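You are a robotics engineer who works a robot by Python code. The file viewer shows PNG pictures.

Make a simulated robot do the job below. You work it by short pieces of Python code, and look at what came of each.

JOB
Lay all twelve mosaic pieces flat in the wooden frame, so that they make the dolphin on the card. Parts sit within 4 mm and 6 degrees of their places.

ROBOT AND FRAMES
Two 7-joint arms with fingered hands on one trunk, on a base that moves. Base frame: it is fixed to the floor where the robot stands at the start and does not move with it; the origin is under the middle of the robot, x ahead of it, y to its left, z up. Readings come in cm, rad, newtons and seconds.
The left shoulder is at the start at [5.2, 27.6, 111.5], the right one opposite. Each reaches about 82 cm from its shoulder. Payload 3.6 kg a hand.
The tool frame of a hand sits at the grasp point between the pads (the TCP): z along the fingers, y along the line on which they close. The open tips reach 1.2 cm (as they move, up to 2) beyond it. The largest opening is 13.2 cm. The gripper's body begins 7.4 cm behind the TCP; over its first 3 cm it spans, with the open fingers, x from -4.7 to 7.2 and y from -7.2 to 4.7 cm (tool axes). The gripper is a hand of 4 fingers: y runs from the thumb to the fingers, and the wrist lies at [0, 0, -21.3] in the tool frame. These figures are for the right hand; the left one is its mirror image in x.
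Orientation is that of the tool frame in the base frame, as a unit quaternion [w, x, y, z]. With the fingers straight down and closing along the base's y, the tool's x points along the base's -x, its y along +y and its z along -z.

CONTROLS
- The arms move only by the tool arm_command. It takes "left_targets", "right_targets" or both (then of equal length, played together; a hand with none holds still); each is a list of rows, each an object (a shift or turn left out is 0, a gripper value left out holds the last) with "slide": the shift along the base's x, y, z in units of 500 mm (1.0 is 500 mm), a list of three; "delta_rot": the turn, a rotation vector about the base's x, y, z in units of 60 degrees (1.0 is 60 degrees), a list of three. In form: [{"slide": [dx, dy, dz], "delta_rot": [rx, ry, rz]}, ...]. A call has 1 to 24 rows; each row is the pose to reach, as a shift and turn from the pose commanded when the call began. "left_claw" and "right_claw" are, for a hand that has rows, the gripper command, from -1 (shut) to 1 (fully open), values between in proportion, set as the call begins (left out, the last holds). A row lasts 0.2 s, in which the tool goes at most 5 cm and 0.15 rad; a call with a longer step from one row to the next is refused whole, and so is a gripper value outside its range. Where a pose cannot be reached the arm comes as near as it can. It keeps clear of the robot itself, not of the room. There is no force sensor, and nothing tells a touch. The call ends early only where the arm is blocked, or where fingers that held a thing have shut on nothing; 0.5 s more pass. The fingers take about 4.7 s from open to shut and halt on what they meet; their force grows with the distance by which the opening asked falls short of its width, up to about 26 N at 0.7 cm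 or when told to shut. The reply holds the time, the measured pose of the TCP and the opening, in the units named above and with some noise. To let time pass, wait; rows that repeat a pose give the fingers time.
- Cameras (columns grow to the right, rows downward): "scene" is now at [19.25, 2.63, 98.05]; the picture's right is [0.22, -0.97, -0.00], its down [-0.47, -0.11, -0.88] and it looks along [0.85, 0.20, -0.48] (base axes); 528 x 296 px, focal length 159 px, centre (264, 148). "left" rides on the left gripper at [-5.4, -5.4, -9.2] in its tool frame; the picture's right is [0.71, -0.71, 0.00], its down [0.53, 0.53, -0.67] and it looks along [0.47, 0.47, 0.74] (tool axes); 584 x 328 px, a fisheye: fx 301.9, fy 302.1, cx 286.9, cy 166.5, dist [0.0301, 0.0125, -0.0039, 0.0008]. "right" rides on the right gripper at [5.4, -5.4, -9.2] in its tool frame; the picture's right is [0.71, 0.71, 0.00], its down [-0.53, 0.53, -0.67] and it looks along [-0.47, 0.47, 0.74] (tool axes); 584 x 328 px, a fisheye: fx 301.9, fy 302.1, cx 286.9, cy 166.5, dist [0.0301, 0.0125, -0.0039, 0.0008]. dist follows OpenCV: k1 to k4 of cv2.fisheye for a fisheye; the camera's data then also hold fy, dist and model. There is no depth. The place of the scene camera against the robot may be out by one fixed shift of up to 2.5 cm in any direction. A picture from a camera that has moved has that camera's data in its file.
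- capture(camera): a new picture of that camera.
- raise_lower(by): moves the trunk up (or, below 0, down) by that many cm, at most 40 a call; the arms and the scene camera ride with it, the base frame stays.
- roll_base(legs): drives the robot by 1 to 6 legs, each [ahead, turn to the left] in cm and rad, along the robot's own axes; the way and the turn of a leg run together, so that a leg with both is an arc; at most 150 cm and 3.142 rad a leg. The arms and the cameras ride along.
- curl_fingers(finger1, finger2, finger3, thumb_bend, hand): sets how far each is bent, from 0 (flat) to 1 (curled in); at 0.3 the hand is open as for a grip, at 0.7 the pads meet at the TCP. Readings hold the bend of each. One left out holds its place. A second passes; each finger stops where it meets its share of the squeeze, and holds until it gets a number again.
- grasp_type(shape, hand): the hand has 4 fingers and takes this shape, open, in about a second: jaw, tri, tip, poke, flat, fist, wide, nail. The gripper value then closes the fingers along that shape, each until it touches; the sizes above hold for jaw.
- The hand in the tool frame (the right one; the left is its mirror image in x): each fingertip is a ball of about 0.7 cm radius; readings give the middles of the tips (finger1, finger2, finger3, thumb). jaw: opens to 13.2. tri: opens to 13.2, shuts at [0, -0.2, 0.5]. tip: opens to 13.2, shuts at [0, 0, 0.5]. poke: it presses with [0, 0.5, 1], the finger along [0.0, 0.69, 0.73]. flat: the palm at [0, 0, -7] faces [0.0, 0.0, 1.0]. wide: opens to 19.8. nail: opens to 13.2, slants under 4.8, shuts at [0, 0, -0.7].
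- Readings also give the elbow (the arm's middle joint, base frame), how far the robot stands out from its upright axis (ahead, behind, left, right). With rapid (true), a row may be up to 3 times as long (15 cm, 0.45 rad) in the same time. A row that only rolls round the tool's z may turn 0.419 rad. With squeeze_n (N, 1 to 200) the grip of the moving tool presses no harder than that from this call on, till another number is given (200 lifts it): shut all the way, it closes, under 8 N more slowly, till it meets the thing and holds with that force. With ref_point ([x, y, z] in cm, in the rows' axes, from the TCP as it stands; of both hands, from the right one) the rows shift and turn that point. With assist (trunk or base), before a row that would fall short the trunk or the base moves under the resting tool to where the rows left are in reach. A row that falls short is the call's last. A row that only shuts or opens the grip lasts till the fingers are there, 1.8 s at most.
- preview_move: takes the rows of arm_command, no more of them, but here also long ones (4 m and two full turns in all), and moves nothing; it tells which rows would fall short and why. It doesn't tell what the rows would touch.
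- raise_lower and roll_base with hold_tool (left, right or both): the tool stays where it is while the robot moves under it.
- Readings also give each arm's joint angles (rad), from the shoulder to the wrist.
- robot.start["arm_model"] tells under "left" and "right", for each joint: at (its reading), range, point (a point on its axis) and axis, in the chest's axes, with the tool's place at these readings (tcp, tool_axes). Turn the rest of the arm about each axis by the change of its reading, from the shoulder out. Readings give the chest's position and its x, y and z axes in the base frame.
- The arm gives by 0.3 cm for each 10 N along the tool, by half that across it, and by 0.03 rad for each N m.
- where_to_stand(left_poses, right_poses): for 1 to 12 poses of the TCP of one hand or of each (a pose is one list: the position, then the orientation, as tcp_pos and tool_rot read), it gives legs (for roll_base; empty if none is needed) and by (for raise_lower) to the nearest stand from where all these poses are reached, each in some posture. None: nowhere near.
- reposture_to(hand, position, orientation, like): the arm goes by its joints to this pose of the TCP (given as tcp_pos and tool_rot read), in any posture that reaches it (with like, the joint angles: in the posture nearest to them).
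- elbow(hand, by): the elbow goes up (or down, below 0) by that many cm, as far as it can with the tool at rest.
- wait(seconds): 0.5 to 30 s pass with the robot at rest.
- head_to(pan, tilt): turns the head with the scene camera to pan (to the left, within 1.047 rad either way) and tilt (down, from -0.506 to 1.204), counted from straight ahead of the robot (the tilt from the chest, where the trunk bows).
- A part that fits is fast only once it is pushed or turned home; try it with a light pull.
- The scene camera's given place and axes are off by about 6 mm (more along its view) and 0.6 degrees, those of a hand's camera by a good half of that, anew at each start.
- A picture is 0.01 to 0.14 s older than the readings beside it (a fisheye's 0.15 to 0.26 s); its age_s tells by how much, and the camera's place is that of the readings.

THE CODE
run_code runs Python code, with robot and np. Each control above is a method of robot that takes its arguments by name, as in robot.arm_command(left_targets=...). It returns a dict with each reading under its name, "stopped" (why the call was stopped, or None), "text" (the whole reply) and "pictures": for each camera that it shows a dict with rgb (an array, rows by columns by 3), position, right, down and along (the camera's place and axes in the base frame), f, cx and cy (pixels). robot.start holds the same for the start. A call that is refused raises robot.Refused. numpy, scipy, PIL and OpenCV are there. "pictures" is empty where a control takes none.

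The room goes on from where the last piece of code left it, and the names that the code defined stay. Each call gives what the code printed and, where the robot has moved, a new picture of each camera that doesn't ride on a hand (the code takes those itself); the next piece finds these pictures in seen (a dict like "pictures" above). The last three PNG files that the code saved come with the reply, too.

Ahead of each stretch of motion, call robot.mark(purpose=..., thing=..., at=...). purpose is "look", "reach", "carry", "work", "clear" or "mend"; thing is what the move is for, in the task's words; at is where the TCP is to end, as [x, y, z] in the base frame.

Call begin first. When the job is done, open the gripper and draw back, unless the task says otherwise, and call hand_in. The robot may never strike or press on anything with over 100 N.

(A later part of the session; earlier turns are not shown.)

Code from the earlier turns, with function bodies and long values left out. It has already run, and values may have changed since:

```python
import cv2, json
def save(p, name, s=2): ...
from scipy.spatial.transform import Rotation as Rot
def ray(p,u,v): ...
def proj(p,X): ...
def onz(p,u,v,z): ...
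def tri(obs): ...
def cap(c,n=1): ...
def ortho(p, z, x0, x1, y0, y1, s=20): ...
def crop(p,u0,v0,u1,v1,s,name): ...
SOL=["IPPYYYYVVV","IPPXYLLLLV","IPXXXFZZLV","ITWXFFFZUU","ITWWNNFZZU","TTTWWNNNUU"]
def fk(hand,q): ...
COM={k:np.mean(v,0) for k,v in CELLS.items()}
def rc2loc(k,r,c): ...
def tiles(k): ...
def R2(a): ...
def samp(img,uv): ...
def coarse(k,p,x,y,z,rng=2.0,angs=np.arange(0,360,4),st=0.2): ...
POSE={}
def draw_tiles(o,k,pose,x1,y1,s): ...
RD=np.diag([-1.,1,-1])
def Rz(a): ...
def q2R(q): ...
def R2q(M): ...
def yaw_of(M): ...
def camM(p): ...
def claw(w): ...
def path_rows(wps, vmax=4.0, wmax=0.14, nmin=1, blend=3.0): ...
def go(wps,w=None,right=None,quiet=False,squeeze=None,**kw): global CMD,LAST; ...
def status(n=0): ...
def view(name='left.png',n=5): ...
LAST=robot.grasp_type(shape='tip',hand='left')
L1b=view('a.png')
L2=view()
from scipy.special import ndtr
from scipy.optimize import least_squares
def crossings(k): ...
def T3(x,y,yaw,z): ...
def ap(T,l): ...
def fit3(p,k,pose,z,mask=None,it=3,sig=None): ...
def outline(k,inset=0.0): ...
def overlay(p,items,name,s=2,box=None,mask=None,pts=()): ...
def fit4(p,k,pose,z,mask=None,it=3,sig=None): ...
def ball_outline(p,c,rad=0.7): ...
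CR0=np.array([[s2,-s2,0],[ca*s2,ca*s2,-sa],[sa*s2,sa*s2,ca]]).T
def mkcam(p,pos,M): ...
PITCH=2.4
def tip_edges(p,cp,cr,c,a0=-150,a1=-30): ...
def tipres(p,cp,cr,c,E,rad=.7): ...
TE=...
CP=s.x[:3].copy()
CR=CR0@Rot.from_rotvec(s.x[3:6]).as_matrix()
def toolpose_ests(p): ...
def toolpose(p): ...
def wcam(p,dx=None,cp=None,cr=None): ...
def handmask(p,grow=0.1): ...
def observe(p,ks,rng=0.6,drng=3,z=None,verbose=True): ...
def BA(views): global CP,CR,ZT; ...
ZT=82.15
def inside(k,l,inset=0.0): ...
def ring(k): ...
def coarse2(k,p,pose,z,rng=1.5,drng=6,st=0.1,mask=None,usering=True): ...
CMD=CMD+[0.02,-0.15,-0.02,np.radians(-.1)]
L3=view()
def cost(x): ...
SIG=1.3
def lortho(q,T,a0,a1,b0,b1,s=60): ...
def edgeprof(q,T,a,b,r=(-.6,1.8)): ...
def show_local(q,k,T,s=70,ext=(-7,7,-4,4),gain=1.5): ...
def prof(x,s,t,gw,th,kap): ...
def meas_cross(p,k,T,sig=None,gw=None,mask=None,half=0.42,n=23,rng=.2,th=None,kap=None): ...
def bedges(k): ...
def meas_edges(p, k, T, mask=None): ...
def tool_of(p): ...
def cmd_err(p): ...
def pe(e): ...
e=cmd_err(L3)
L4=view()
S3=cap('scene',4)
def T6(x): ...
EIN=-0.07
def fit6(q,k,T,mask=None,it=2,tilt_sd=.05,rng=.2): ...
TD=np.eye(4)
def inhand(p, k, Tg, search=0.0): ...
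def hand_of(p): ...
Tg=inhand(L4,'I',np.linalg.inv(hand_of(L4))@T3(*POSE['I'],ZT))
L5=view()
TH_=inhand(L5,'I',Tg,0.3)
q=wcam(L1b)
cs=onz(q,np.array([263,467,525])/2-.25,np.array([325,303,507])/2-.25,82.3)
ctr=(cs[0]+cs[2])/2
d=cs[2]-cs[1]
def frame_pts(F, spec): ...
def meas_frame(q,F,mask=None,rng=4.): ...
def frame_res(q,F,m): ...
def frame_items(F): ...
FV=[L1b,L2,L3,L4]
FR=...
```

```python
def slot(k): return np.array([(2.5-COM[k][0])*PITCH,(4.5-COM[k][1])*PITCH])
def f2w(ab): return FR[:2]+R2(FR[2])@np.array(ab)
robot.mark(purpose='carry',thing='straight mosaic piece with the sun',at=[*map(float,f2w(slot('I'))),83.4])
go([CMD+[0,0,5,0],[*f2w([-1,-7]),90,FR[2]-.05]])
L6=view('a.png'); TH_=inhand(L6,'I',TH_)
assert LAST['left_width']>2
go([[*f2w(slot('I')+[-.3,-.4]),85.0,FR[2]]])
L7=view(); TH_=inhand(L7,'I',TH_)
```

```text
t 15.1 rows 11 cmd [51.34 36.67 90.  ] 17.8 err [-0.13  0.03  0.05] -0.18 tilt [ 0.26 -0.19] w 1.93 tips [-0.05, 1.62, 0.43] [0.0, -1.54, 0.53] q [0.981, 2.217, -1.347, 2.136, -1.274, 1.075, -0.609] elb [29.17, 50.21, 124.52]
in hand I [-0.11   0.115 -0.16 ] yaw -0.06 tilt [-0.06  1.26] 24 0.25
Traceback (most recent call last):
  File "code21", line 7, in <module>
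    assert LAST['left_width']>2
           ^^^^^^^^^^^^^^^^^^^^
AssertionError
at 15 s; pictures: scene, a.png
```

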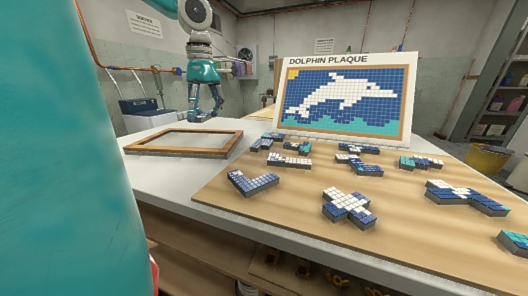

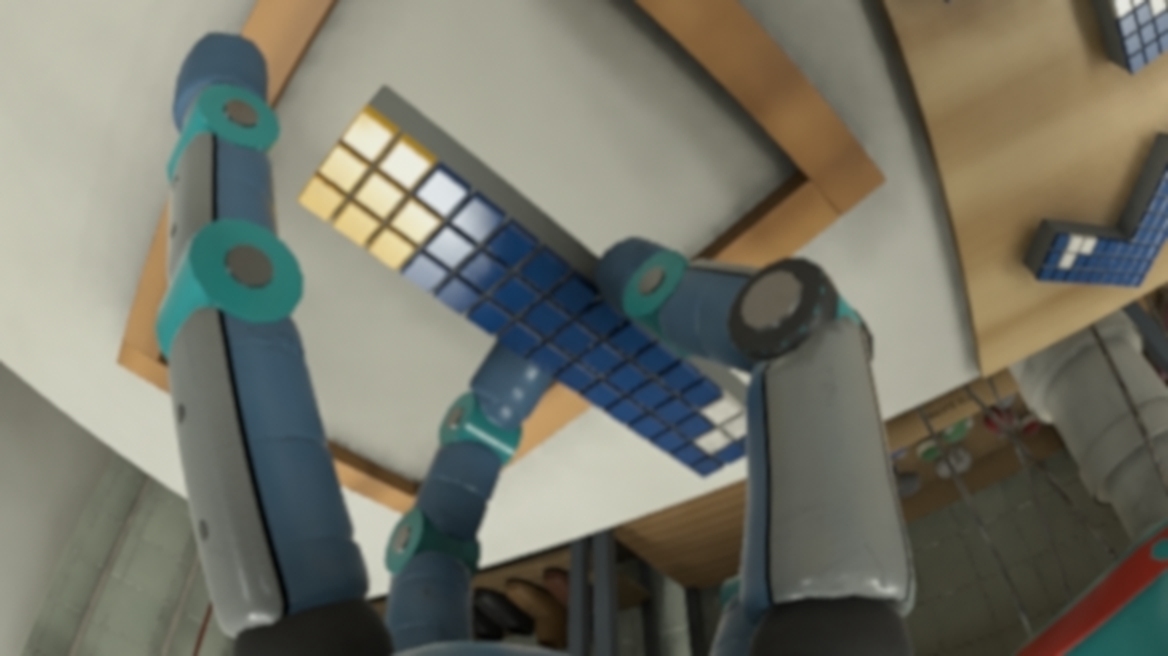

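```python
print(LAST['left_fingertips'],LAST['left_bend'],L5['rd']['left_fingertips'])
def meas_frame(q,F,mask=None,rng=4.):
    img=q['rgb'].astype(np.float32); cl=ap(np.linalg.inv(T3(*F[:4])),q['position']); out=[]
    for ax in (0,1):
      for sg in (-1,1):
        for ou in (0,1):
            off=(F[5+ax]+ou*F[7]); facing=(cl[ax]*sg>off) if ou else (cl[ax]*sg<off)
            Lh=F[6-ax]+ou*F[7]-.7
            for s in np.arange(-Lh,Lh,.6):
                sp=np.array([[ax,sg,ou,0,s+ds] for ds in (-.2,-.1,0,.1,.2)],float); X=frame_pts(F,sp); u=proj(q,X); d=u[-1]-u[0]; d/=np.linalg.norm(d); nn=np.array([-d[1],d[0]])
                w=np.zeros(3); w[ax]=sg*(1 if ou else -1)*.1
                if (proj(q,X[2]+Rz(F[2])@w)-u[2])@nn<0: nn=-nn
                ww=(proj(q,X[2]-[0,0,F[4]])-u[2])@nn
                if facing and ww<5: continue
                for bo in ((0,1) if facing and not ou else (0,)):
                    t=np.arange(-rng-3.5,rng+3.6,.25)+bo*ww; uv=u[:,None]+t[:,None]*nn
                    if uv.min()<1 or uv[...,0].max()>img.shape[1]-2 or uv[...,1].max()>img.shape[0]-2: continue
                    if mask is not None and samp(mask,uv).max()>0: continue
                    C=samp(img,uv).mean(0); I=(C.mean(1)*(1-2*bo)) if facing else C[:,0]-C[:,2]
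                    g=I[:-8]-I[8:]; tg=t[4:-4]; i=np.argmax(np.where(np.abs(tg-bo*ww)<=rng,g,-99)); t0=tg[i]
                    sel=np.abs(t-t0)<=2.8; best=(1e9,)
                    for dd in t0+np.arange(-1,1.01,.05):
                        x=ndtr((t[sel]-dd)/SIG); M=np.stack([1-x,x],1); co=np.linalg.solve(M.T@M,M.T@I[sel]); e=np.sqrt(np.mean((M@co-I[sel])**2))
                        if e<best[0]: best=(e,dd,co)
                    if best[2][0]-best[2][1]>12 and best[0]<.06*(best[2][0]-best[2][1]): out.append((ax,sg,ou,bo,s,*(u[2]+nn*best[1]),*nn))
    return np.array(out).reshape(-1,9)
def frame_res(q,F,m):
    # distance (px) of the measured rays from the planes through the edges
    X=frame_pts(F,m[:,:5]); D=np.where(m[:,:1]==0,[0,1.,0],[1.,0,0])@Rz(F[2]).T; N=np.cross(D,X-q['position']); N/=np.linalg.norm(N,axis=1,keepdims=True)
    return (ray(q,m[:,5],m[:,6])*N).sum(1)*302
THK=1.2
def piecemask(q,k,T,m,grow=.1,thk=None):
    thk=THK if thk is None else thk
    V=outline(k,-grow); V=np.concatenate([np.linspace(V[i],V[(i+1)%len(V)],8) for i in range(len(V))])
    for z in np.linspace(0,-thk,4): cv2.fillPoly(m,[np.int32(proj(q,ap(T,np.c_[V,np.full(len(V),z)]))+.5)],255)
    return m
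def BA(views):
    global CP,CR,ZT,FR
    ks=sorted({k for p in views for k in p.get('obs',{})}); n=len(views); F0=FR.copy()
    x0=np.concatenate([CP,Rot.from_matrix(CR0.T@CR).as_rotvec(),[ZT,.756]]+[p.get('dx',np.zeros(6)) for p in views]+[POSE[k] for k in ks]+[FR])
    def f(x):
        cp=x[:3];cr=CR0@Rot.from_rotvec(x[3:6]).as_matrix(); res=[x[3:6]/.006,(x[-8:]-F0)/.5]
        res+=[tipres(p,cp,cr,t,E,x[7])/.25 for p,t,E in TE]
        for i,p in enumerate(views):
            dx=x[8+6*i:14+6*i]; res+=[dx[:3]/.06,dx[3:]/.0012]; q=wcam(p,dx,cp,cr)
            for k,m in p.get('obs',{}).items():
                j=8+6*n+3*ks.index(k); res.append((proj(q,ap(T3(*x[j:j+3],x[6]),m[:,:2]))-m[:,2:4]).ravel()/.4)
            if len(p.get('fm',[])): res.append(frame_res(q,x[-8:],p['fm'])/.6)
        return np.concatenate(res)
    s=least_squares(f,x0,loss='soft_l1',x_scale='jac'); x=s.x
    CP=x[:3].copy();CR=CR0@Rot.from_rotvec(x[3:6]).as_matrix();ZT=x[6];FR=x[-8:].copy()
    for i,p in enumerate(views): p['dx']=x[8+6*i:14+6*i].copy()
    for k in ks: j=8+6*n+3*ks.index(k); POSE[k]=x[j:j+3].copy()
    print('BA',np.round(x[:8],4),'rms',round(np.sqrt(np.mean(s.fun**2)),2),'FR',np.round(FR,3),'dx',[pe(p['dx']) for p in views[-2:]])
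L6['mask']=piecemask(wcam(L6),'I',hand_of(L6)@TH_,handmask(L6,0)); mk=L6['mask']; observe(L6,'V',0.3,1); L6['mask']=mk
FR[4]=.7;FR[3]=82.2; FV=[L1b,L2,L3,L4,L6]
for rng in (6,3,2):
    for p in FV: p['fm']=meas_frame(wcam(p),FR,p['mask'],rng)
    BA(FV); print([(len(p['fm']),round(np.std(frame_res(wcam(p),FR,p['fm'])),2)) for p in FV])
overlay(wcam(L6),frame_items(FR),'a.png',3,(40,0,480,290),pts=L6['fm'][:,5:7])
```

```text
[[-8.17, 0.02, 0.22], [-0.05, 1.62, 0.43], [8.41, 0.05, 0.03], [0.0, -1.54, 0.53]] [0.21, 0.65, 0.18, 0.64] [[-9.27, -0.02, -0.68], [-0.04, 1.95, 0.62], [9.17, 0.0, -0.61], [-0.04, -1.91, 0.56]]
V coarse [38.97 16.37  4.21] -0.02 fine [38.97  16.265  4.236] 6 0.19
BA [-5.614  -5.7648 -8.9553  0.0076 -0.0099  0.0065 82.1542  0.7324] rms 0.82 FR [49.843 43.801  0.353 82.044  0.922  7.188 12.059  1.985] dx ['[-0.009  0.007  0.059][-0.03 -0.02 -0.02]', '[-0.1   -0.119 -0.016][-0.01  0.01 -0.03]']
[(80, np.float64(0.09)), (11, np.float64(0.08)), (64, np.float64(1.05)), (62, np.float64(1.25)), (34, np.float64(0.17))]
BA [-5.6127 -5.7701 -8.9503  0.0075 -0.0103  0.0062 82.1467  0.7346] rms 0.44 FR [49.913 43.842  0.355 82.055  0.927  7.275 12.069  1.978] dx ['[-0.004  0.011  0.058][-0.03 -0.02 -0.03]', '[-0.111 -0.123 -0.018][-0.01  0.02 -0.03]']
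[(79, np.float64(0.1)), (20, np.float64(0.08)), (96, np.float64(0.16)), (109, np.float64(0.2)), (40, np.float64(0.17))]
BA [-5.6133 -5.772  -8.9497  0.0074 -0.0104  0.0062 82.1458  0.7355] rms 0.45 FR [49.916 43.844  0.355 82.055  0.929  7.275 12.069  1.98 ] dx ['[-0.004  0.011  0.058][-0.03 -0.02 -0.03]', '[-0.106 -0.123 -0.017][-0.    0.02 -0.03]']
[(79, np.float64(0.1)), (22, np.float64(0.07)), (97, np.float64(0.17)), (111, np.float64(0.22)), (43, np.float64(0.17))]
at 15 s; pictures: a.png
```

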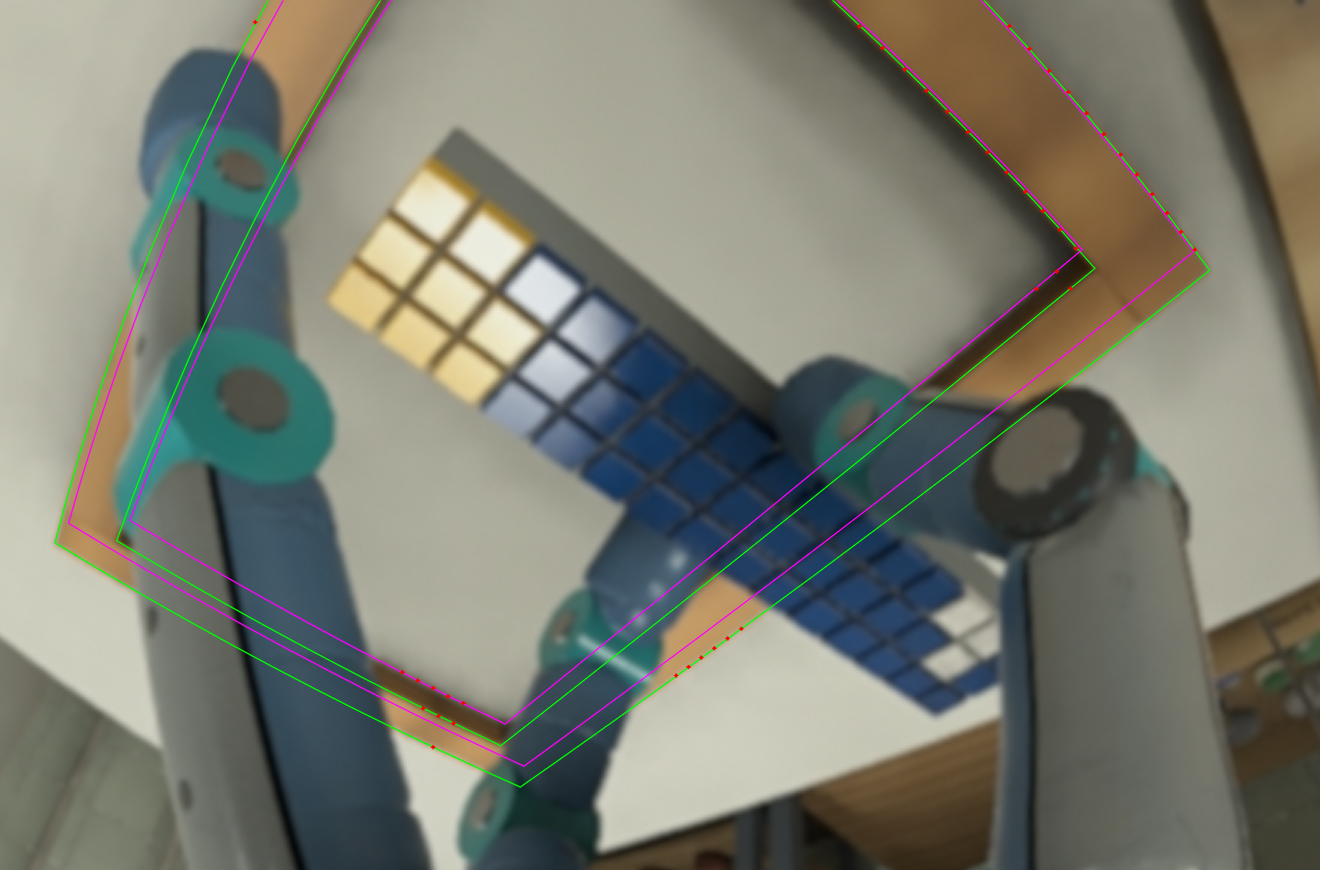

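```python
qh=mkcam(L6,RD@CP,RD@CR)
for a0,a1 in ((5.4,3.8),(3.2,1.5)):
    t,I,sl=edgeprof(qh,TH_,np.array([a1,-1.2]),np.array([a0,-1.2]),(-.9,.4)); print(sl,[(round(-x,2),*c.round().astype(int).tolist()) for x,c in zip(t[::4].tolist(),I[::4])])
def yawT(T): return np.arctan2(T[1,0],T[0,0])
def wrap(a): return (a+np.pi)%(2*np.pi)-np.pi
def hand_for(k,Th,psi,off=(0,0)):
    # hand x,y,yaw that brings the held piece over its place; psi picks the branch of the yaw
    y=psi+wrap(FR[2]-yawT(Th)-psi); c=ap(Th,[0,0,-THK])[:2]
    return np.array([*(f2w(slot(k)+off)-R2(y)@c),y])
e=cmd_err(L6); print(pe(e))
h=hand_for('I',TH_,FR[2])
go([[*(h[:2]-e[:2]),86,h[2]-e[5]],[*(h[:2]-e[:2]),83.9,h[2]-e[5]]],vmax=3)
L7=view(); TH_=inhand(L7,'I',TH_)
L7['mask']=piecemask(wcam(L7),'I',hand_of(L7)@TH_,handmask(L7,0)); FV.append(L7)
for rng in (6,2):
    L7['fm']=meas_frame(wcam(L7),FR,L7['mask'],rng); BA(FV)
print(pe(cmd_err(L7)),len(L7['fm']))
def inframe(T,k):
    Tf=np.linalg.inv(T3(*FR[:4]))@T
    print(k,'off (up,left)',np.round(Tf[:2,3]-slot(k),3),'top above rim',round(Tf[2,3],3),'yaw',round(np.degrees(yawT(Tf)),2),'tilt',np.round(np.degrees(Tf[:2,2]),2)); return Tf
inframe(hand_of(L7)@TH_,'I')
overlay(wcam(L7),frame_items(FR)+[(ap(hand_of(L7)@TH_,outline('I',.06)),(0,255,255))],'a.png',3,(40,0,480,290),pts=L7['fm'][:,5:7])
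```

```text
-0.5438998252718673 [(0.9, 174, 173, 156), (0.86, 174, 173, 156), (0.82, 174, 173, 157), (0.78, 174, 173, 157), (0.74, 174, 173, 157), (0.7, 174, 174, 158), (0.66, 174, 173, 157), (0.62, 166, 166, 151), (0.58, 145, 145, 132), (0.54, 117, 118, 107), (0.5, 101, 103, 93), (0.46, 98, 101, 91), (0.42, 99, 101, 92), (0.38, 99, 102, 92), (0.34, 100, 102, 93), (0.3, 100, 102, 93), (0.26, 101, 103, 93), (0.22, 101, 103, 93), (0.18, 103, 103, 92), (0.14, 106, 103, 87), (0.1, 109, 101, 78), (0.06, 109, 98, 68), (0.02, 114, 101, 67), (-0.02, 133, 120, 89), (-0.06, 163, 153, 128), (-0.1, 189, 183, 165), (-0.14, 204, 201, 187), (-0.18, 208, 206, 195), (-0.22, 208, 207, 196), (-0.26, 208, 207, 196), (-0.3, 208, 208, 197), (-0.34, 208, 208, 197), (-0.38, 208, 208, 197)]
-0.5438998252718672 [(0.9, 172, 172, 156), (0.86, 172, 172, 156), (0.82, 172, 172, 156), (0.78, 172, 172, 156), (0.74, 173, 172, 157), (0.7, 173, 173, 158), (0.66, 173, 173, 157), (0.62, 166, 166, 151), (0.58, 144, 144, 131), (0.54, 111, 112, 101), (0.5, 84, 85, 76), (0.46, 74, 76, 67), (0.42, 74, 76, 68), (0.38, 75, 76, 69), (0.34, 75, 77, 69), (0.3, 75, 77, 69), (0.26, 75, 77, 69), (0.22, 76, 78, 70), (0.18, 76, 78, 71), (0.14, 72, 75, 71), (0.1, 63, 67, 69), (0.06, 50, 57, 64), (0.02, 42, 51, 64), (-0.02, 42, 54, 72), (-0.06, 45, 59, 80), (-0.1, 44, 62, 84), (-0.14, 43, 62, 87), (-0.18, 42, 63, 89), (-0.22, 43, 65, 91), (-0.26, 45, 67, 93), (-0.3, 47, 68, 94), (-0.34, 48, 70, 95), (-0.38, 50, 71, 96)]
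[-0.284 -0.109  0.132][-0.1  -0.26 -0.21]
t 17.5 rows 9 cmd [47.71 54.45 83.9 ] 20.6 err [-0.01 -0.03  0.18] -0.2 tilt [0. 0.] w 1.93 tips [-0.05, 1.62, 0.43] [0.0, -1.54, 0.53] q [0.967, 2.295, -1.838, 1.801, -1.045, 0.803, -1.258] elb [25.93, 50.67, 124.37]
in hand I [-0.104  0.118 -0.136] yaw -0.43 tilt [-0.25  0.48] 24 0.19
BA [-5.6206 -5.7785 -8.9501  0.0078 -0.0102  0.0054 82.169   0.7428] rms 0.45 FR [49.896 43.764  0.356 82.096  0.922  7.265 12.037  1.974] dx ['[-0.165 -0.17  -0.013][ 0.    0.02 -0.04]', '[ 0.01   0.035 -0.045][0.02 0.   0.01]']
BA [-5.6225 -5.779  -8.9493  0.0077 -0.0102  0.0055 82.172   0.7426] rms 0.44 FR [49.894 43.766  0.356 82.098  0.921  7.265 12.039  1.974] dx ['[-0.164 -0.17  -0.012][ 0.    0.02 -0.04]', '[ 0.01   0.035 -0.046][ 0.02  0.01 -0.  ]']
[-0.045 -0.017  0.147][ 0.01  0.09 -0.19] 47
I off (up,left) [0.318 0.097] top above rim 1.813 yaw -0.41 tilt [-0.17  0.43]
at 17 s; pictures: scene, left.png, a.png
```

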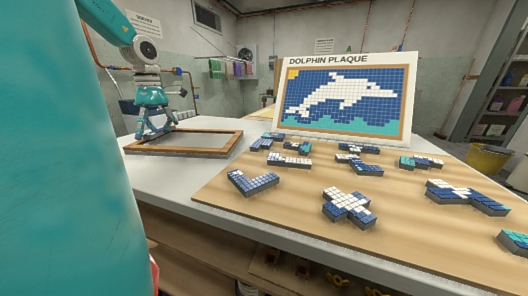

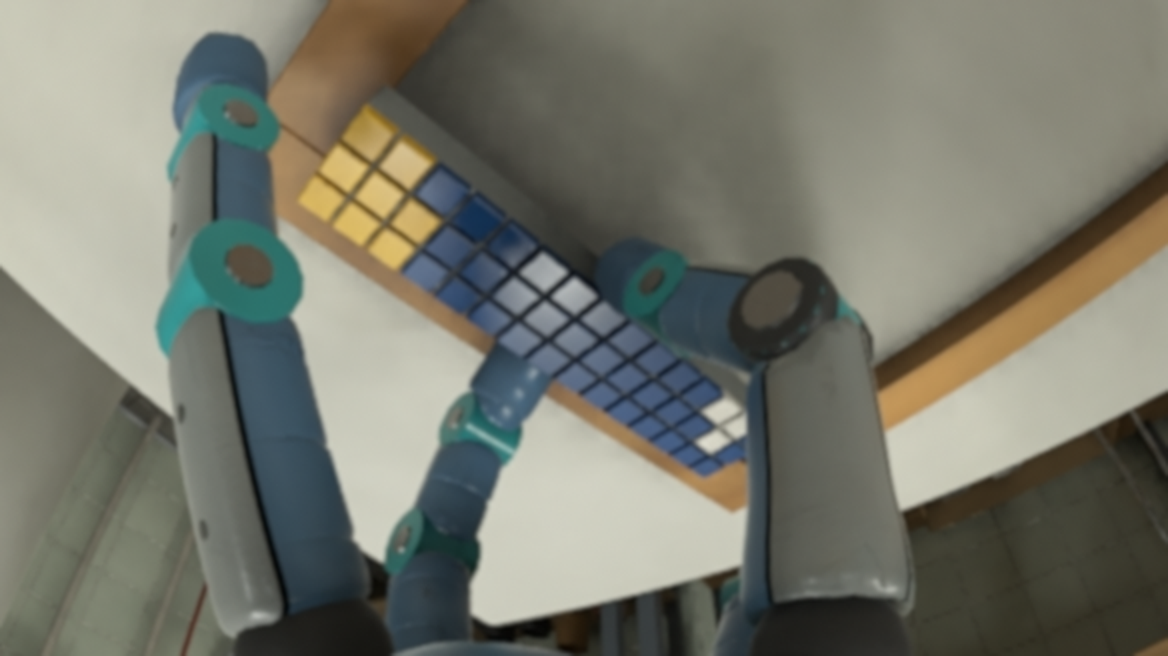

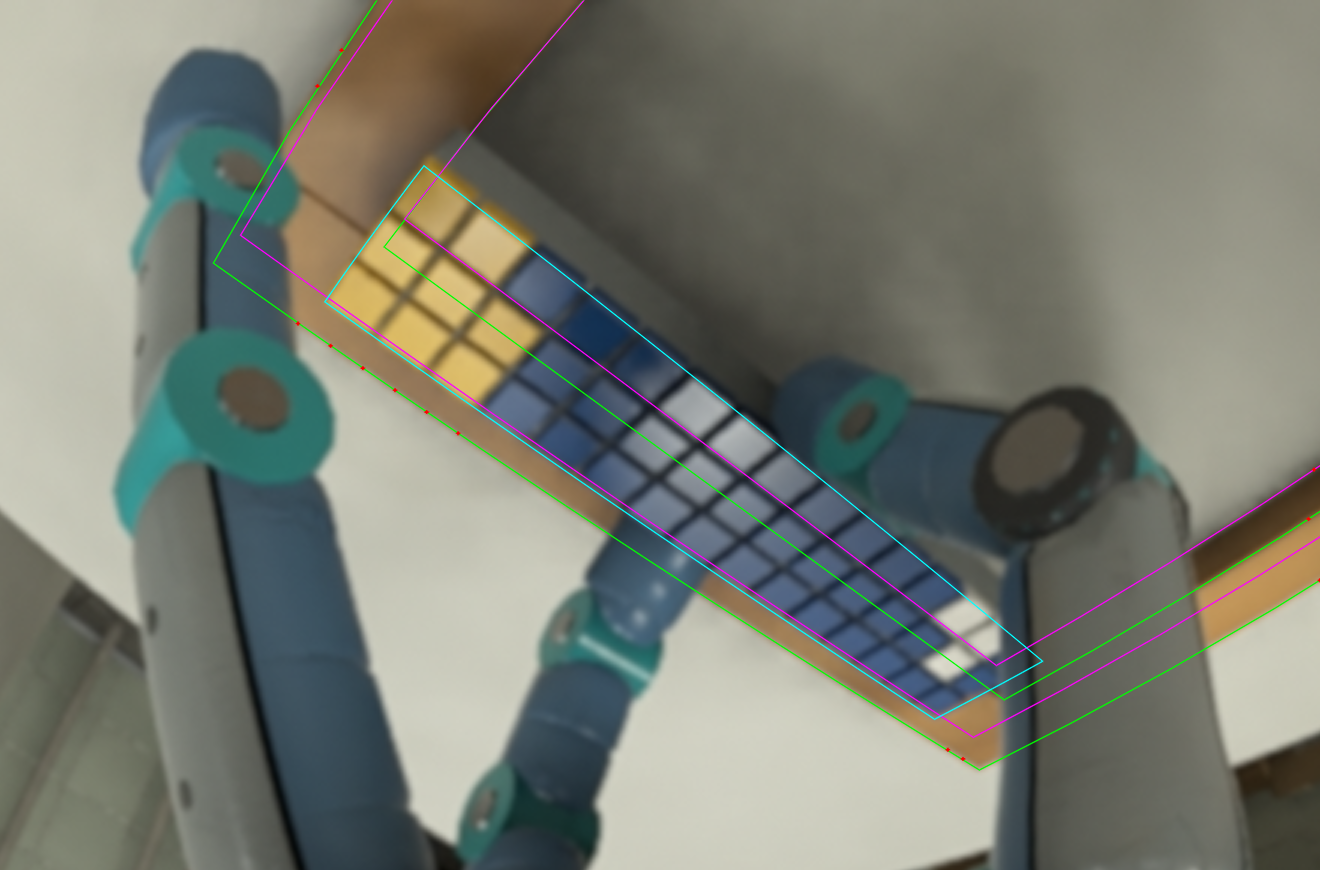

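```python
import inspect
def meas_frame(q,F,mask=None,rng=4.):
    img=q['rgb'].astype(np.float32); cl=ap(np.linalg.inv(T3(*F[:4])),q['position']); out=[]
    for ax in (0,1):
      for sg in (-1,1):
        for ou in (0,1):
            off=(F[5+ax]+ou*F[7]); Lh=F[6-ax]+ou*F[7]-.5
            for s in np.arange(-Lh,Lh,.4):
                sp=np.array([[ax,sg,ou,0,s+ds] for ds in (-.16,-.08,0,.08,.16)],float); X=frame_pts(F,sp); u=proj(q,X); d=u[-1]-u[0]; d/=np.linalg.norm(d); nn=np.array([-d[1],d[0]])
                w=np.zeros(3); w[ax]=sg*(1 if ou else -1)*.1
                if (proj(q,X[2]+Rz(F[2])@w)-u[2])@nn<0: nn=-nn
                ww=(proj(q,X[2]-[0,0,F[4]])-u[2])@nn; facing=ww>.8
                if facing and ww<5: continue
                for bo in ((0,1) if facing and not ou else (0,)):
                    t=np.arange(-rng-3.,rng+3.1,.25)+bo*ww; uv=u[:,None]+t[:,None]*nn
                    if uv.min()<1 or uv[...,0].max()>img.shape[1]-2 or uv[...,1].max()>img.shape[0]-2: continue
                    if mask is not None and samp(mask,uv).max()>0: continue
                    C=samp(img,uv).mean(0); I=(C.mean(1)*(1-2*bo)) if facing else C[:,0]-C[:,2]
                    g=I[:-8]-I[8:]; tg=t[4:-4]; i=np.argmax(np.where(np.abs(tg-bo*ww)<=rng,g,-99)); t0=tg[i]
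                    sel=np.abs(t-t0)<=2.8; best=(1e9,)
                    for dd in t0+np.arange(-1,1.01,.05):
                        x=ndtr((t[sel]-dd)/SIG); M=np.stack([1-x,x],1); co=np.linalg.solve(M.T@M,M.T@I[sel]); e=np.sqrt(np.mean((M@co-I[sel])**2))
                        if e<best[0]: best=(e,dd,co)
                    if best[2][0]-best[2][1]>12 and best[0]<.07*(best[2][0]-best[2][1]): out.append((ax,sg,ou,bo,s,*(u[2]+nn*best[1]),*nn))
    return np.array(out).reshape(-1,9)
PL={}   # placed pieces: pose (a,b,yaw) in the frame; PZ = height of their tops over the rim
PZ=0.26
def placedT(k,F=None,x=None,pz=None): return T3(*(FR if F is None else F)[:4])@T3(*(PL[k] if x is None else x),PZ if pz is None else pz)
def solve_view(p,sdp=.2,sdr=.002):
    def f(dx):
        q=wcam(p,dx); res=[dx[:3]/sdp,dx[3:]/sdr]
        if len(p['fm']): res.append(frame_res(q,FR,p['fm'])/.6)
        for k,m in p.get('pobs',{}).items(): res.append(((proj(q,ap(placedT(k),m[:,:2]))-m[:,2:4])/np.maximum(.4,m[:,7:8]*30)).ravel())
        return np.concatenate(res)
    s=least_squares(f,p.get('dx',np.zeros(6)),loss='soft_l1',x_scale='jac'); p['dx']=s.x
    return np.sqrt(np.mean(s.fun**2)),np.sqrt(np.diag(np.linalg.inv(s.jac.T@s.jac)))
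def locate(p,k=None,Th=None,name='a.png',skip=''):
    for it,rng in enumerate((8,3,2)):
        q=wcam(p); mk=handmask(p,0)
        if k: piecemask(q,k,hand_of(p)@Th,mk)
        p['mask']=mk; m2=mk.copy()
        for j in PL: piecemask(q,j,placedT(j),m2,0.02,thk=PZ)
        p['fm']=meas_frame(q,FR,m2,rng)
        if len(p['fm']) and PL:   # walls hidden by laid pieces
            fm=p['fm']; L=ap(np.linalg.inv(T3(*FR[:4])),frame_pts(FR,fm[:,:5])); rr=np.clip(np.round(2.5-L[:,0]/PITCH),0,5).astype(int); cc=np.clip(np.round(4.5-L[:,1]/PITCH),0,9).astype(int)
            p['fm']=fm[[not(f[2]==0 and SOL[a][b] in PL) for f,a,b in zip(fm,rr,cc)]]
        p['pobs']={}
        if it>0:
            for j in PL:
                if j in skip: continue
                m=meas_cross(q,j,placedT(j),mask=mk,rng=.2 if it==1 else .08)
                if len(m)>=3: p['pobs'][j]=m
        e,sd=solve_view(p)
    print('located: rms',round(e,2),'sd',pe(sd),'n',len(p['fm']),{j:len(m) for j,m in p['pobs'].items()},'dx',pe(p['dx']),'cmd err',pe(cmd_err(p)))
    if name:
        its=frame_items(FR)[::2]+[(ap(placedT(j),outline(j,.06)),(255,128,0)) for j in PL]
        if k: its.append((ap(hand_of(p)@Th,outline(k,.06)),(0,255,255)))
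        overlay(wcam(p),its,name,2,pts=np.concatenate([p['fm'][:,5:7]]+[m[:,2:4] for m in p['pobs'].values()]))
def correction(p,k,Th,off=(0,0),dyaw=0):
    H=hand_of(p); h=hand_for(k,Th@T3(0,0,-dyaw,0),yawT(H),off)
    return np.array([h[0]-H[0,3],h[1]-H[1,3],0,h[2]-yawT(H)])
locate(L7,'I',TH_,None); inframe(hand_of(L7)@TH_,'I')
c=correction(L7,'I',TH_,(-.03,-.04)); print(c)
go([CMD+c+[0,0,-.3,0]],nmin=3)
L8=view(None); TH_=inhand(L8,'I',TH_); locate(L8,'I',TH_); inframe(hand_of(L8)@TH_,'I')
```

```text
located: rms 0.14 sd [0.012 0.026 0.021][0.1  0.1  0.09] n 74 {} dx [ 0.01   0.044 -0.052][ 0.01  0.05 -0.01] cmd err [-0.045 -0.008  0.14 ][ 0.01  0.13 -0.2 ]
I off (up,left) [0.322 0.106] top above rim 1.807 yaw -0.42 tilt [-0.13  0.43]
[-0.28686529 -0.25065916  0.          0.00734278]
t 18.3 rows 3 cmd [47.42 54.2  83.6 ] 21.0 err [-0.19 -0.15  0.04] -0.03 tilt [-0.11 -0.02] w 1.93 tips [-0.05, 1.62, 0.43] [0.0, -1.54, 0.53] q [0.96, 2.299, -1.841, 1.817, -1.052, 0.789, -1.241] elb [25.97, 51.05, 124.6]
in hand I [-0.096  0.108 -0.139] yaw -0.41 tilt [-0.26  0.43] 24 0.2
located: rms 0.15 sd [0.013 0.023 0.02 ][0.1  0.09 0.08] n 93 {} dx [0.154 0.029 0.085][ 0.    0.04 -0.03] cmd err [0.062 0.031 0.267][-0.    0.16 -0.12]
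I off (up,left) [ 0.086 -0.041] top above rim 1.631 yaw 0.11 tilt [-0.11  0.37]
at 18 s; pictures: scene, a.png
```

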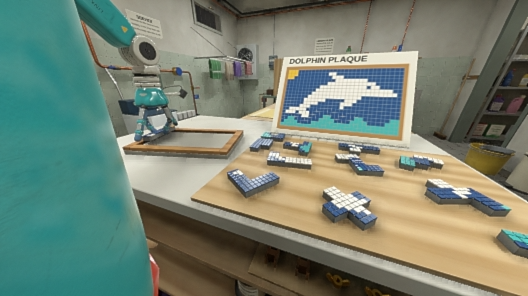

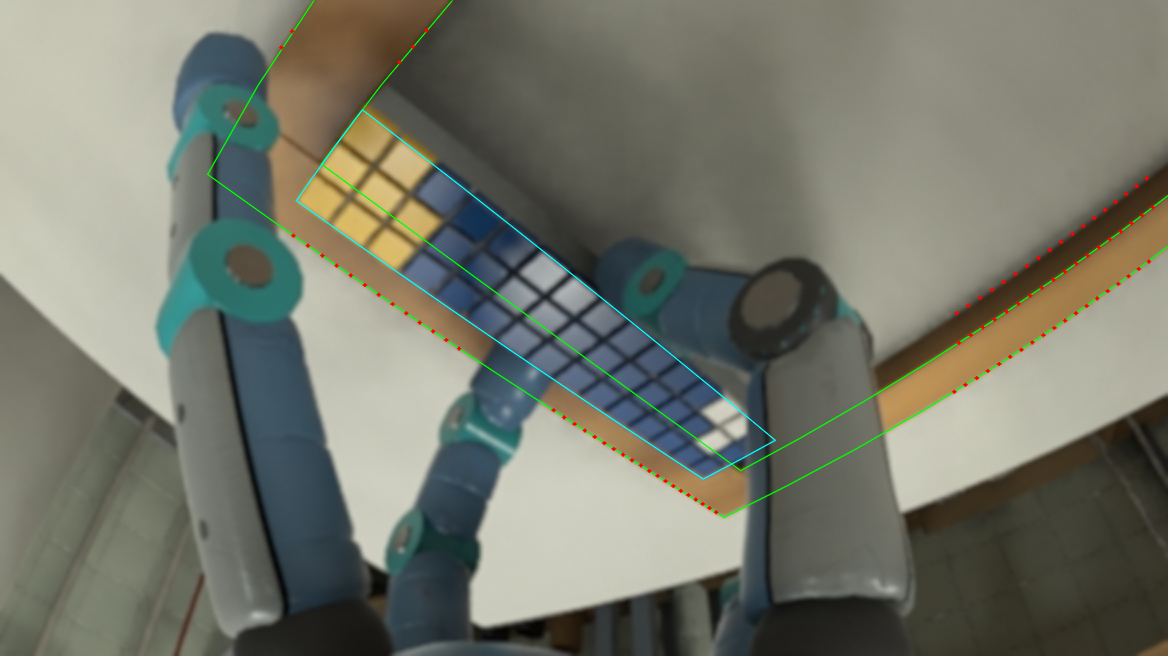

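```python
L9=view(None); print(L9['age_s'],np.abs(L9['rgb'].astype(float)-L8['rgb']).mean(),L9['position'],L8['position']); L9['tp']=L8['tp'];L9['dx']=L8['dx']; locate(L9,'I',TH_,None); inframe(hand_of(L9)@TH_,'I')
LAST=robot.wait(seconds=0.5); status()
L10=view(None); print(np.abs(L10['rgb'].astype(float)-L8['rgb']).mean(),L10['position']); locate(L10,'I',TH_,None); inframe(hand_of(L10)@TH_,'I')
for p in (L7,L8,L10): o=toolpose_ests(p); print({k:np.round(o[k][0]-tool_of(p)[:3,3],2) for k in o})
```

```text
0.191 3.121905975052901 [54.47 51.08 92.97] [54.47 51.08 92.97]
located: rms 0.15 sd [0.013 0.023 0.02 ][0.1  0.09 0.08] n 93 {} dx [0.152 0.028 0.084][ 0.01  0.04 -0.03] cmd err [0.061 0.03  0.267][ 0.    0.17 -0.12]
I off (up,left) [ 0.085 -0.041] top above rim 1.63 yaw 0.11 tilt [-0.11  0.36]
t 18.8 rows 0 cmd [47.42 54.2  83.6 ] 21.0 err [-0.19 -0.14  0.04] -0.03 tilt [-0.11 -0.02] w 1.93 tips [-0.05, 1.62, 0.43] [0.0, -1.54, 0.53] q [0.96, 2.299, -1.841, 1.817, -1.052, 0.789, -1.241] elb [25.97, 51.05, 124.6]
1.2887309973270966 [54.47 51.09 92.97]
located: rms 0.13 sd [0.013 0.023 0.02 ][0.1  0.09 0.08] n 95 {} dx [0.018 0.029 0.049][ 0.    0.03 -0.02] cmd err [-0.073  0.038  0.232][ 0.    0.16 -0.11]
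I off (up,left) [-0.038  0.013] top above rim 1.596 yaw 0.12 tilt [-0.12  0.36]
{'cmd': array([ 0.05,  0.01, -0.14]), 'tcp': array([ 0.04, -0.02,  0.04]), 'cam': array([-0.1 , -0.16,  0.01]), 'fk': array([0.03, 0.05, 0.11])}
{'cmd': array([-0.06, -0.03, -0.27]), 'tcp': array([-0.25, -0.18, -0.23]), 'cam': array([-0.07,  0.  , -0.1 ]), 'fk': array([-0.14,  0.1 ,  0.07])}
{'cmd': array([ 0.07, -0.04, -0.23]), 'tcp': array([-0.12, -0.18, -0.19]), 'cam': array([ 0.06,  0.  , -0.06]), 'fk': array([0.01, 0.09, 0.1 ])}
at 19 s; pictures: scene
```

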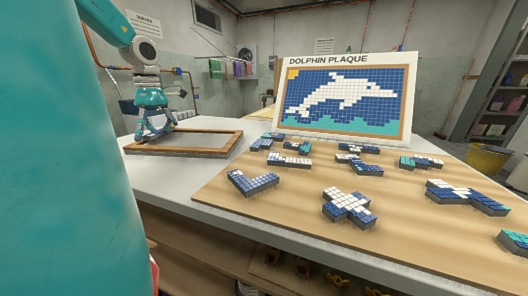

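```python
def settle():
    global LAST
    LAST=robot.wait(seconds=0.5)
c=correction(L10,'I',TH_,(-.02,-.02))
go([CMD+c+[0,0,-.55,0]],nmin=3); settle()
L11=view(None); TH_=inhand(L11,'I',TH_); locate(L11,'I',TH_); Tf=inframe(hand_of(L11)@TH_,'I')
assert np.abs(Tf[:2,2]).max()<.025 and Tf[2,3]<1.2
robot.mark(purpose='clear',thing='straight mosaic piece with the sun',at=[float(x) for x in CMD[:3]])
go([CMD],w=3.0,nmin=1); settle()
L12=view('left.png'); print(LAST['left_fingertips'])
```

```text
t 19.7 rows 3 cmd [47.44 54.18 83.05] 20.9 err [-0.01  0.1   0.32] 0.09 tilt [0.07 0.25] w 1.97 tips [-0.09, 1.52, 0.35] [0.03, -1.67, 0.47] q [0.956, 2.286, -1.848, 1.81, -1.052, 0.777, -1.239] elb [26.52, 50.77, 124.35]
in hand I [-0.098  0.025 -0.117] yaw -0.32 tilt [-0.15 -1.7 ] 25 0.22
located: rms 0.27 sd [0.015 0.023 0.021][0.1  0.09 0.08] n 90 {} dx [0.039 0.101 0.016][ 0.02  0.02 -0.03] cmd err [-0.045  0.135  0.397][0.24 0.21 0.06]
I off (up,left) [ 0.033 -0.013] top above rim 1.233 yaw 0.26 tilt [-0.03 -2.  ]
Traceback (most recent call last):
  File "code26", line 8, in <module>
    assert np.abs(Tf[:2,2]).max()<.025 and Tf[2,3]<1.2
           ^^^^^^^^^^^^^^^^^^^^^^^^^^^^^^^^^^^^^^^^^^^
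AssertionError
at 20 s; pictures: scene, a.png
```

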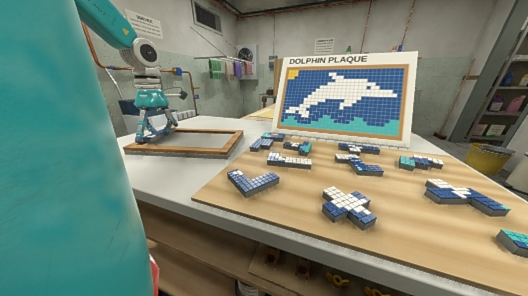

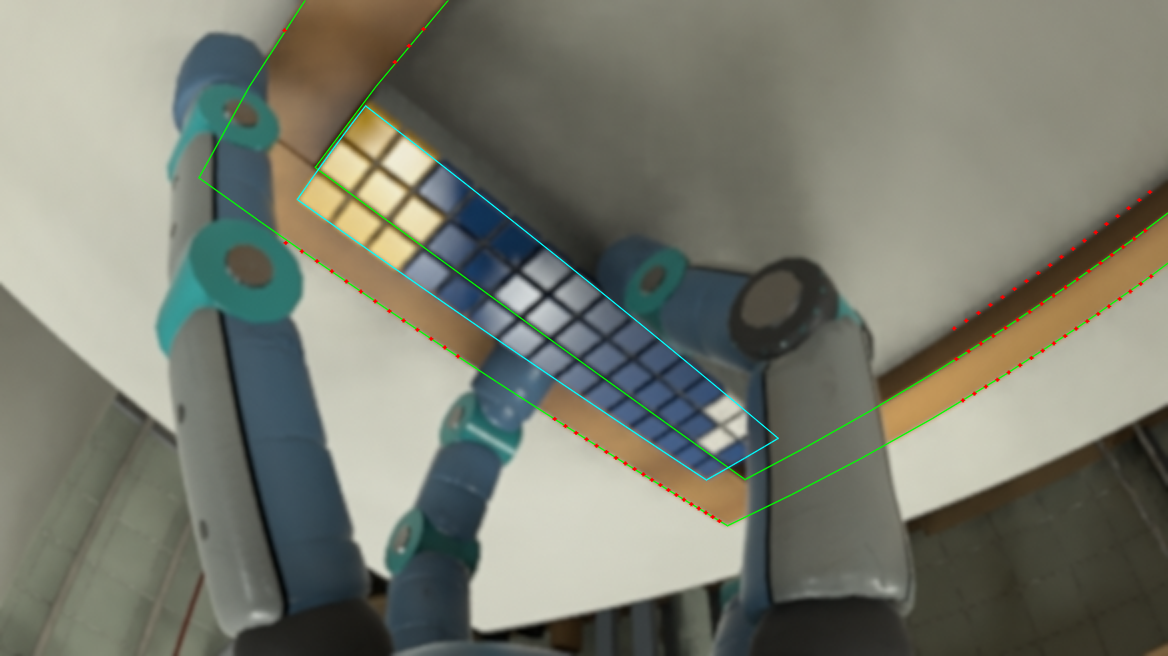

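```python
q=wcam(L11); T=hand_of(L11)@TH_
overlay(q,frame_items(FR)[::2]+[(ap(T,outline('I',.06)),(0,255,255)),(ap(T@T3(0,0,0,-1.2),outline('I',.06)),(255,0,255))],'a.png',10,(120,25,240,115))
q2=dict(q); q2['rgb']=np.clip(q['rgb']*1.6,0,255).astype(np.uint8); crop(q2,120,25,340,225,6,'b.png')
for p in (L10,L11):
    t,I,sl=edgeprof(wcam(p),T3(*FR[:4]),np.array([7.45,12.]),np.array([7.85,12.]),(-.3,.4)); y=I.mean(1); y=y-np.linspace(y[0],y[-1],len(y)); print('joint line at b',12+t[y.argmin()])
    t,I,sl=edgeprof(wcam(p),T3(*FR[:4]),np.array([7.2,9.2]),np.array([7.2,8.2]),(-.3,.4)); y=I[:,0]-I[:,2]; print('top inner edge at a',7.2+t[np.argmin(abs(y-(y[5]+y[-5])/2))],sl)
print(L11['rd']['left_fingertips'],L10['rd']['left_fingertips'])
```

```text
joint line at b 12.040000000000001
top inner edge at a 7.260000000000001 -0.02268744754362698
joint line at b 12.030000000000001
top inner edge at a 7.2700000000000005 -0.016735962484986218
[[-8.17, 0.02, 0.22], [-0.09, 1.52, 0.35], [8.41, 0.05, 0.03], [0.03, -1.67, 0.47]] [[-8.17, 0.02, 0.22], [-0.05, 1.62, 0.43], [8.41, 0.05, 0.03], [0.0, -1.54, 0.53]]
at 20 s; pictures: a.png, b.png
```

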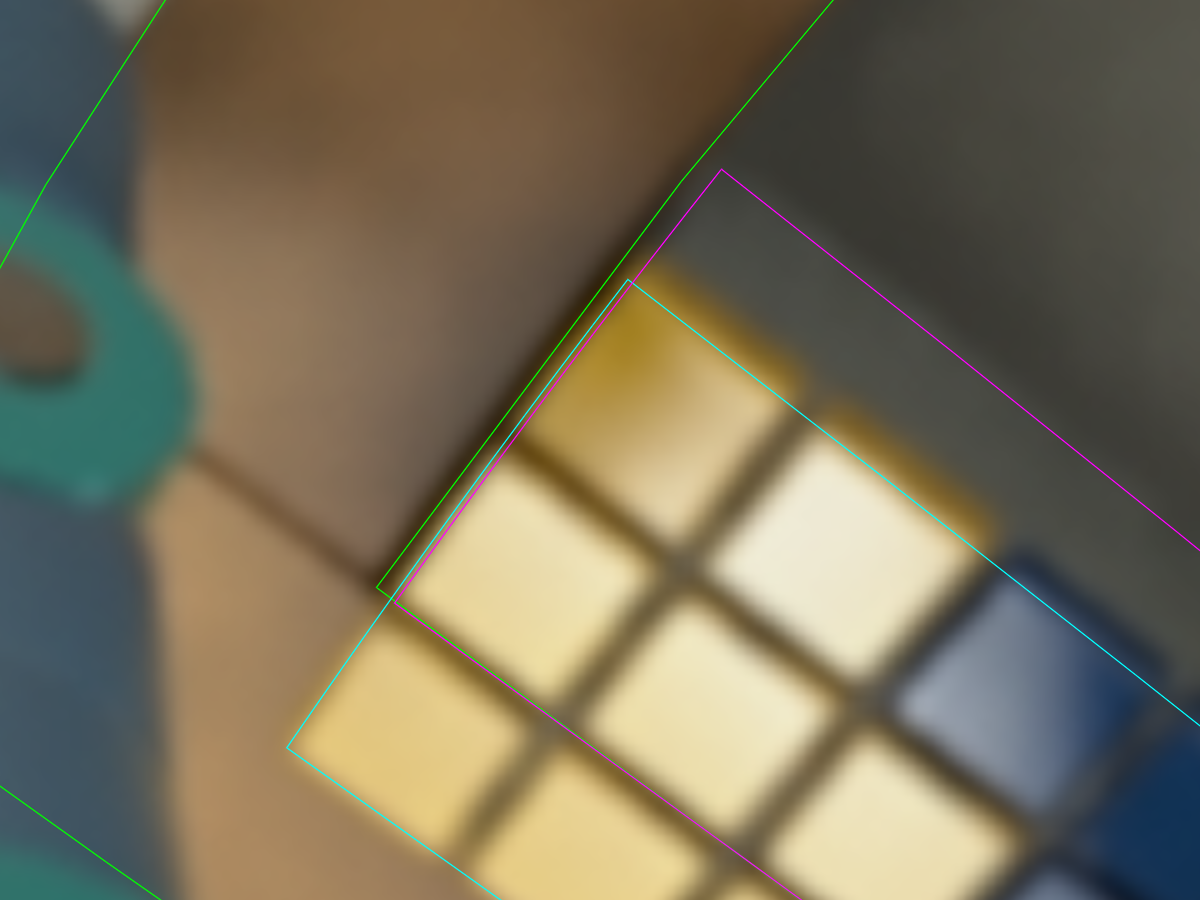

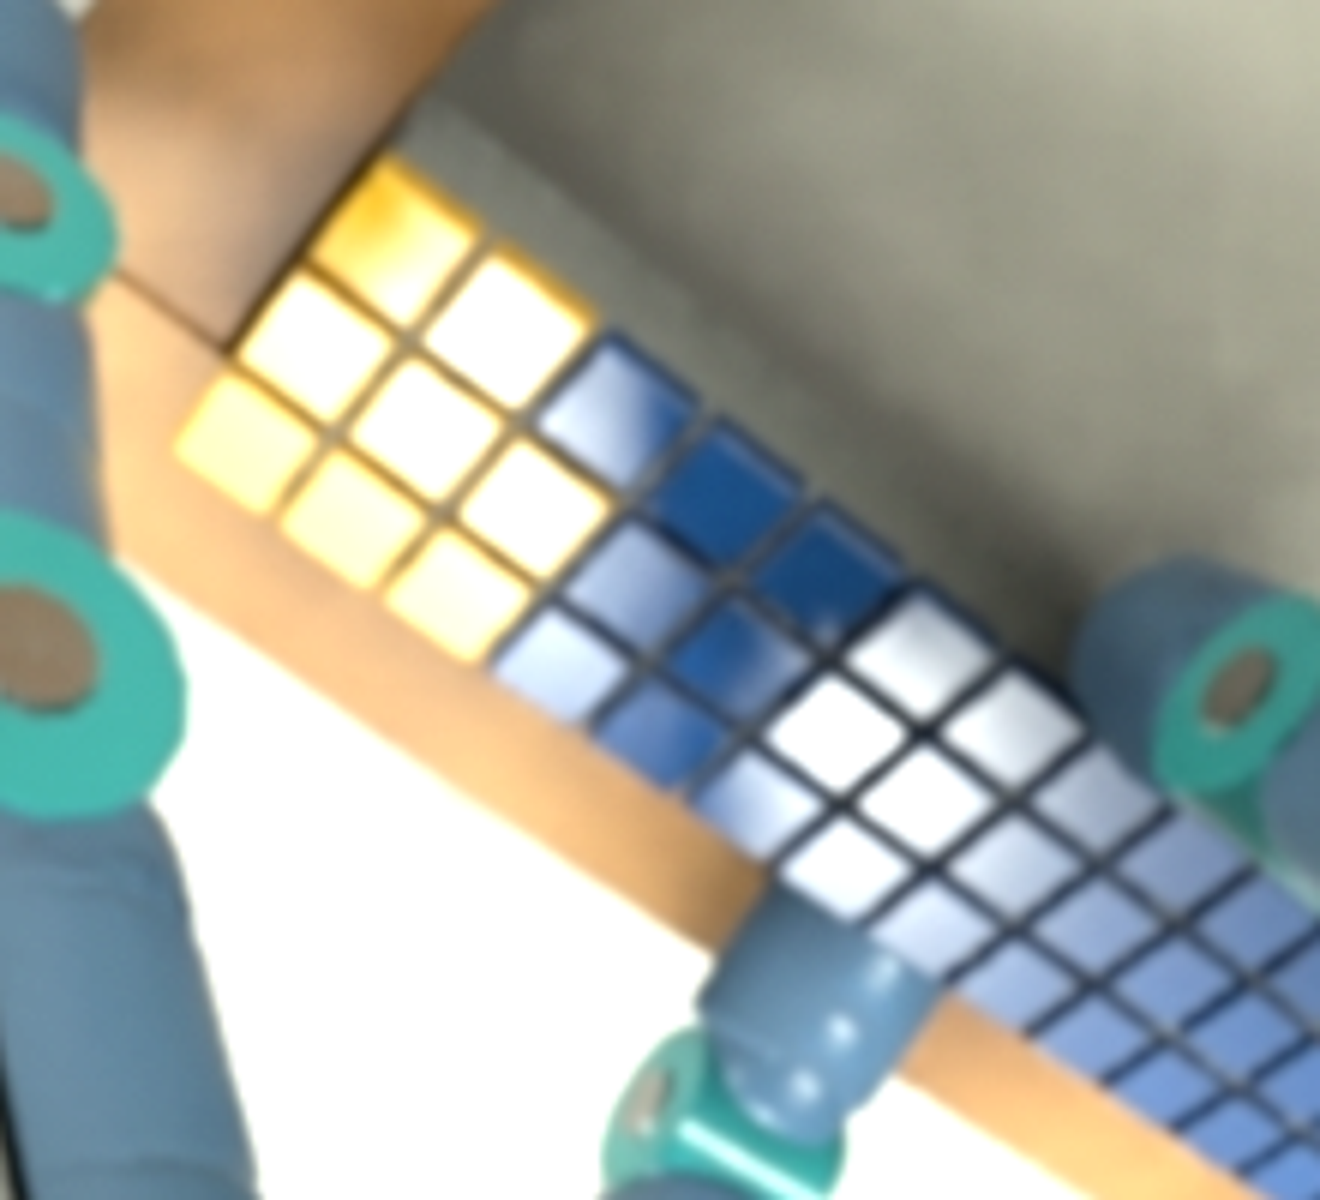

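```python
robot.mark(purpose='carry',thing='straight mosaic piece with the sun',at=[float(x) for x in CMD[:3]])
d=R2(FR[2])@np.array([-.03,-.11])
go([CMD+[*(d*.8),.3,np.radians(-.2)],CMD+[*d,0,np.radians(-.2)]],nmin=4,blend=.02); settle()
L12=view(None); TH_=inhand(L12,'I',TH_); locate(L12,'I',TH_); Tf=inframe(hand_of(L12)@TH_,'I')
```

```text
t 21.1 rows 4 cmd [47.45 54.07 83.05] 20.7 err [-0.08  0.13  0.36] 0.17 tilt [-0.13  0.09] w 1.92 tips [-0.09, 1.52, 0.35] [0.03, -1.67, 0.47] q [0.956, 2.288, -1.847, 1.813, -1.051, 0.777, -1.241] elb [26.34, 51.07, 124.4]
in hand I [-0.095  0.026 -0.124] yaw -0.36 tilt [-0.21 -1.38] 25 0.19
located: rms 0.21 sd [0.014 0.023 0.02 ][0.1  0.09 0.08] n 91 {} dx [0.081 0.012 0.042][ 0.01  0.02 -0.01] cmd err [-0.031  0.135  0.435][0.09 0.15 0.14]
I off (up,left) [ 0.019 -0.127] top above rim 1.263 yaw 0.1 tilt [-0.1  -1.52]
at 22 s; pictures: scene, a.png
```

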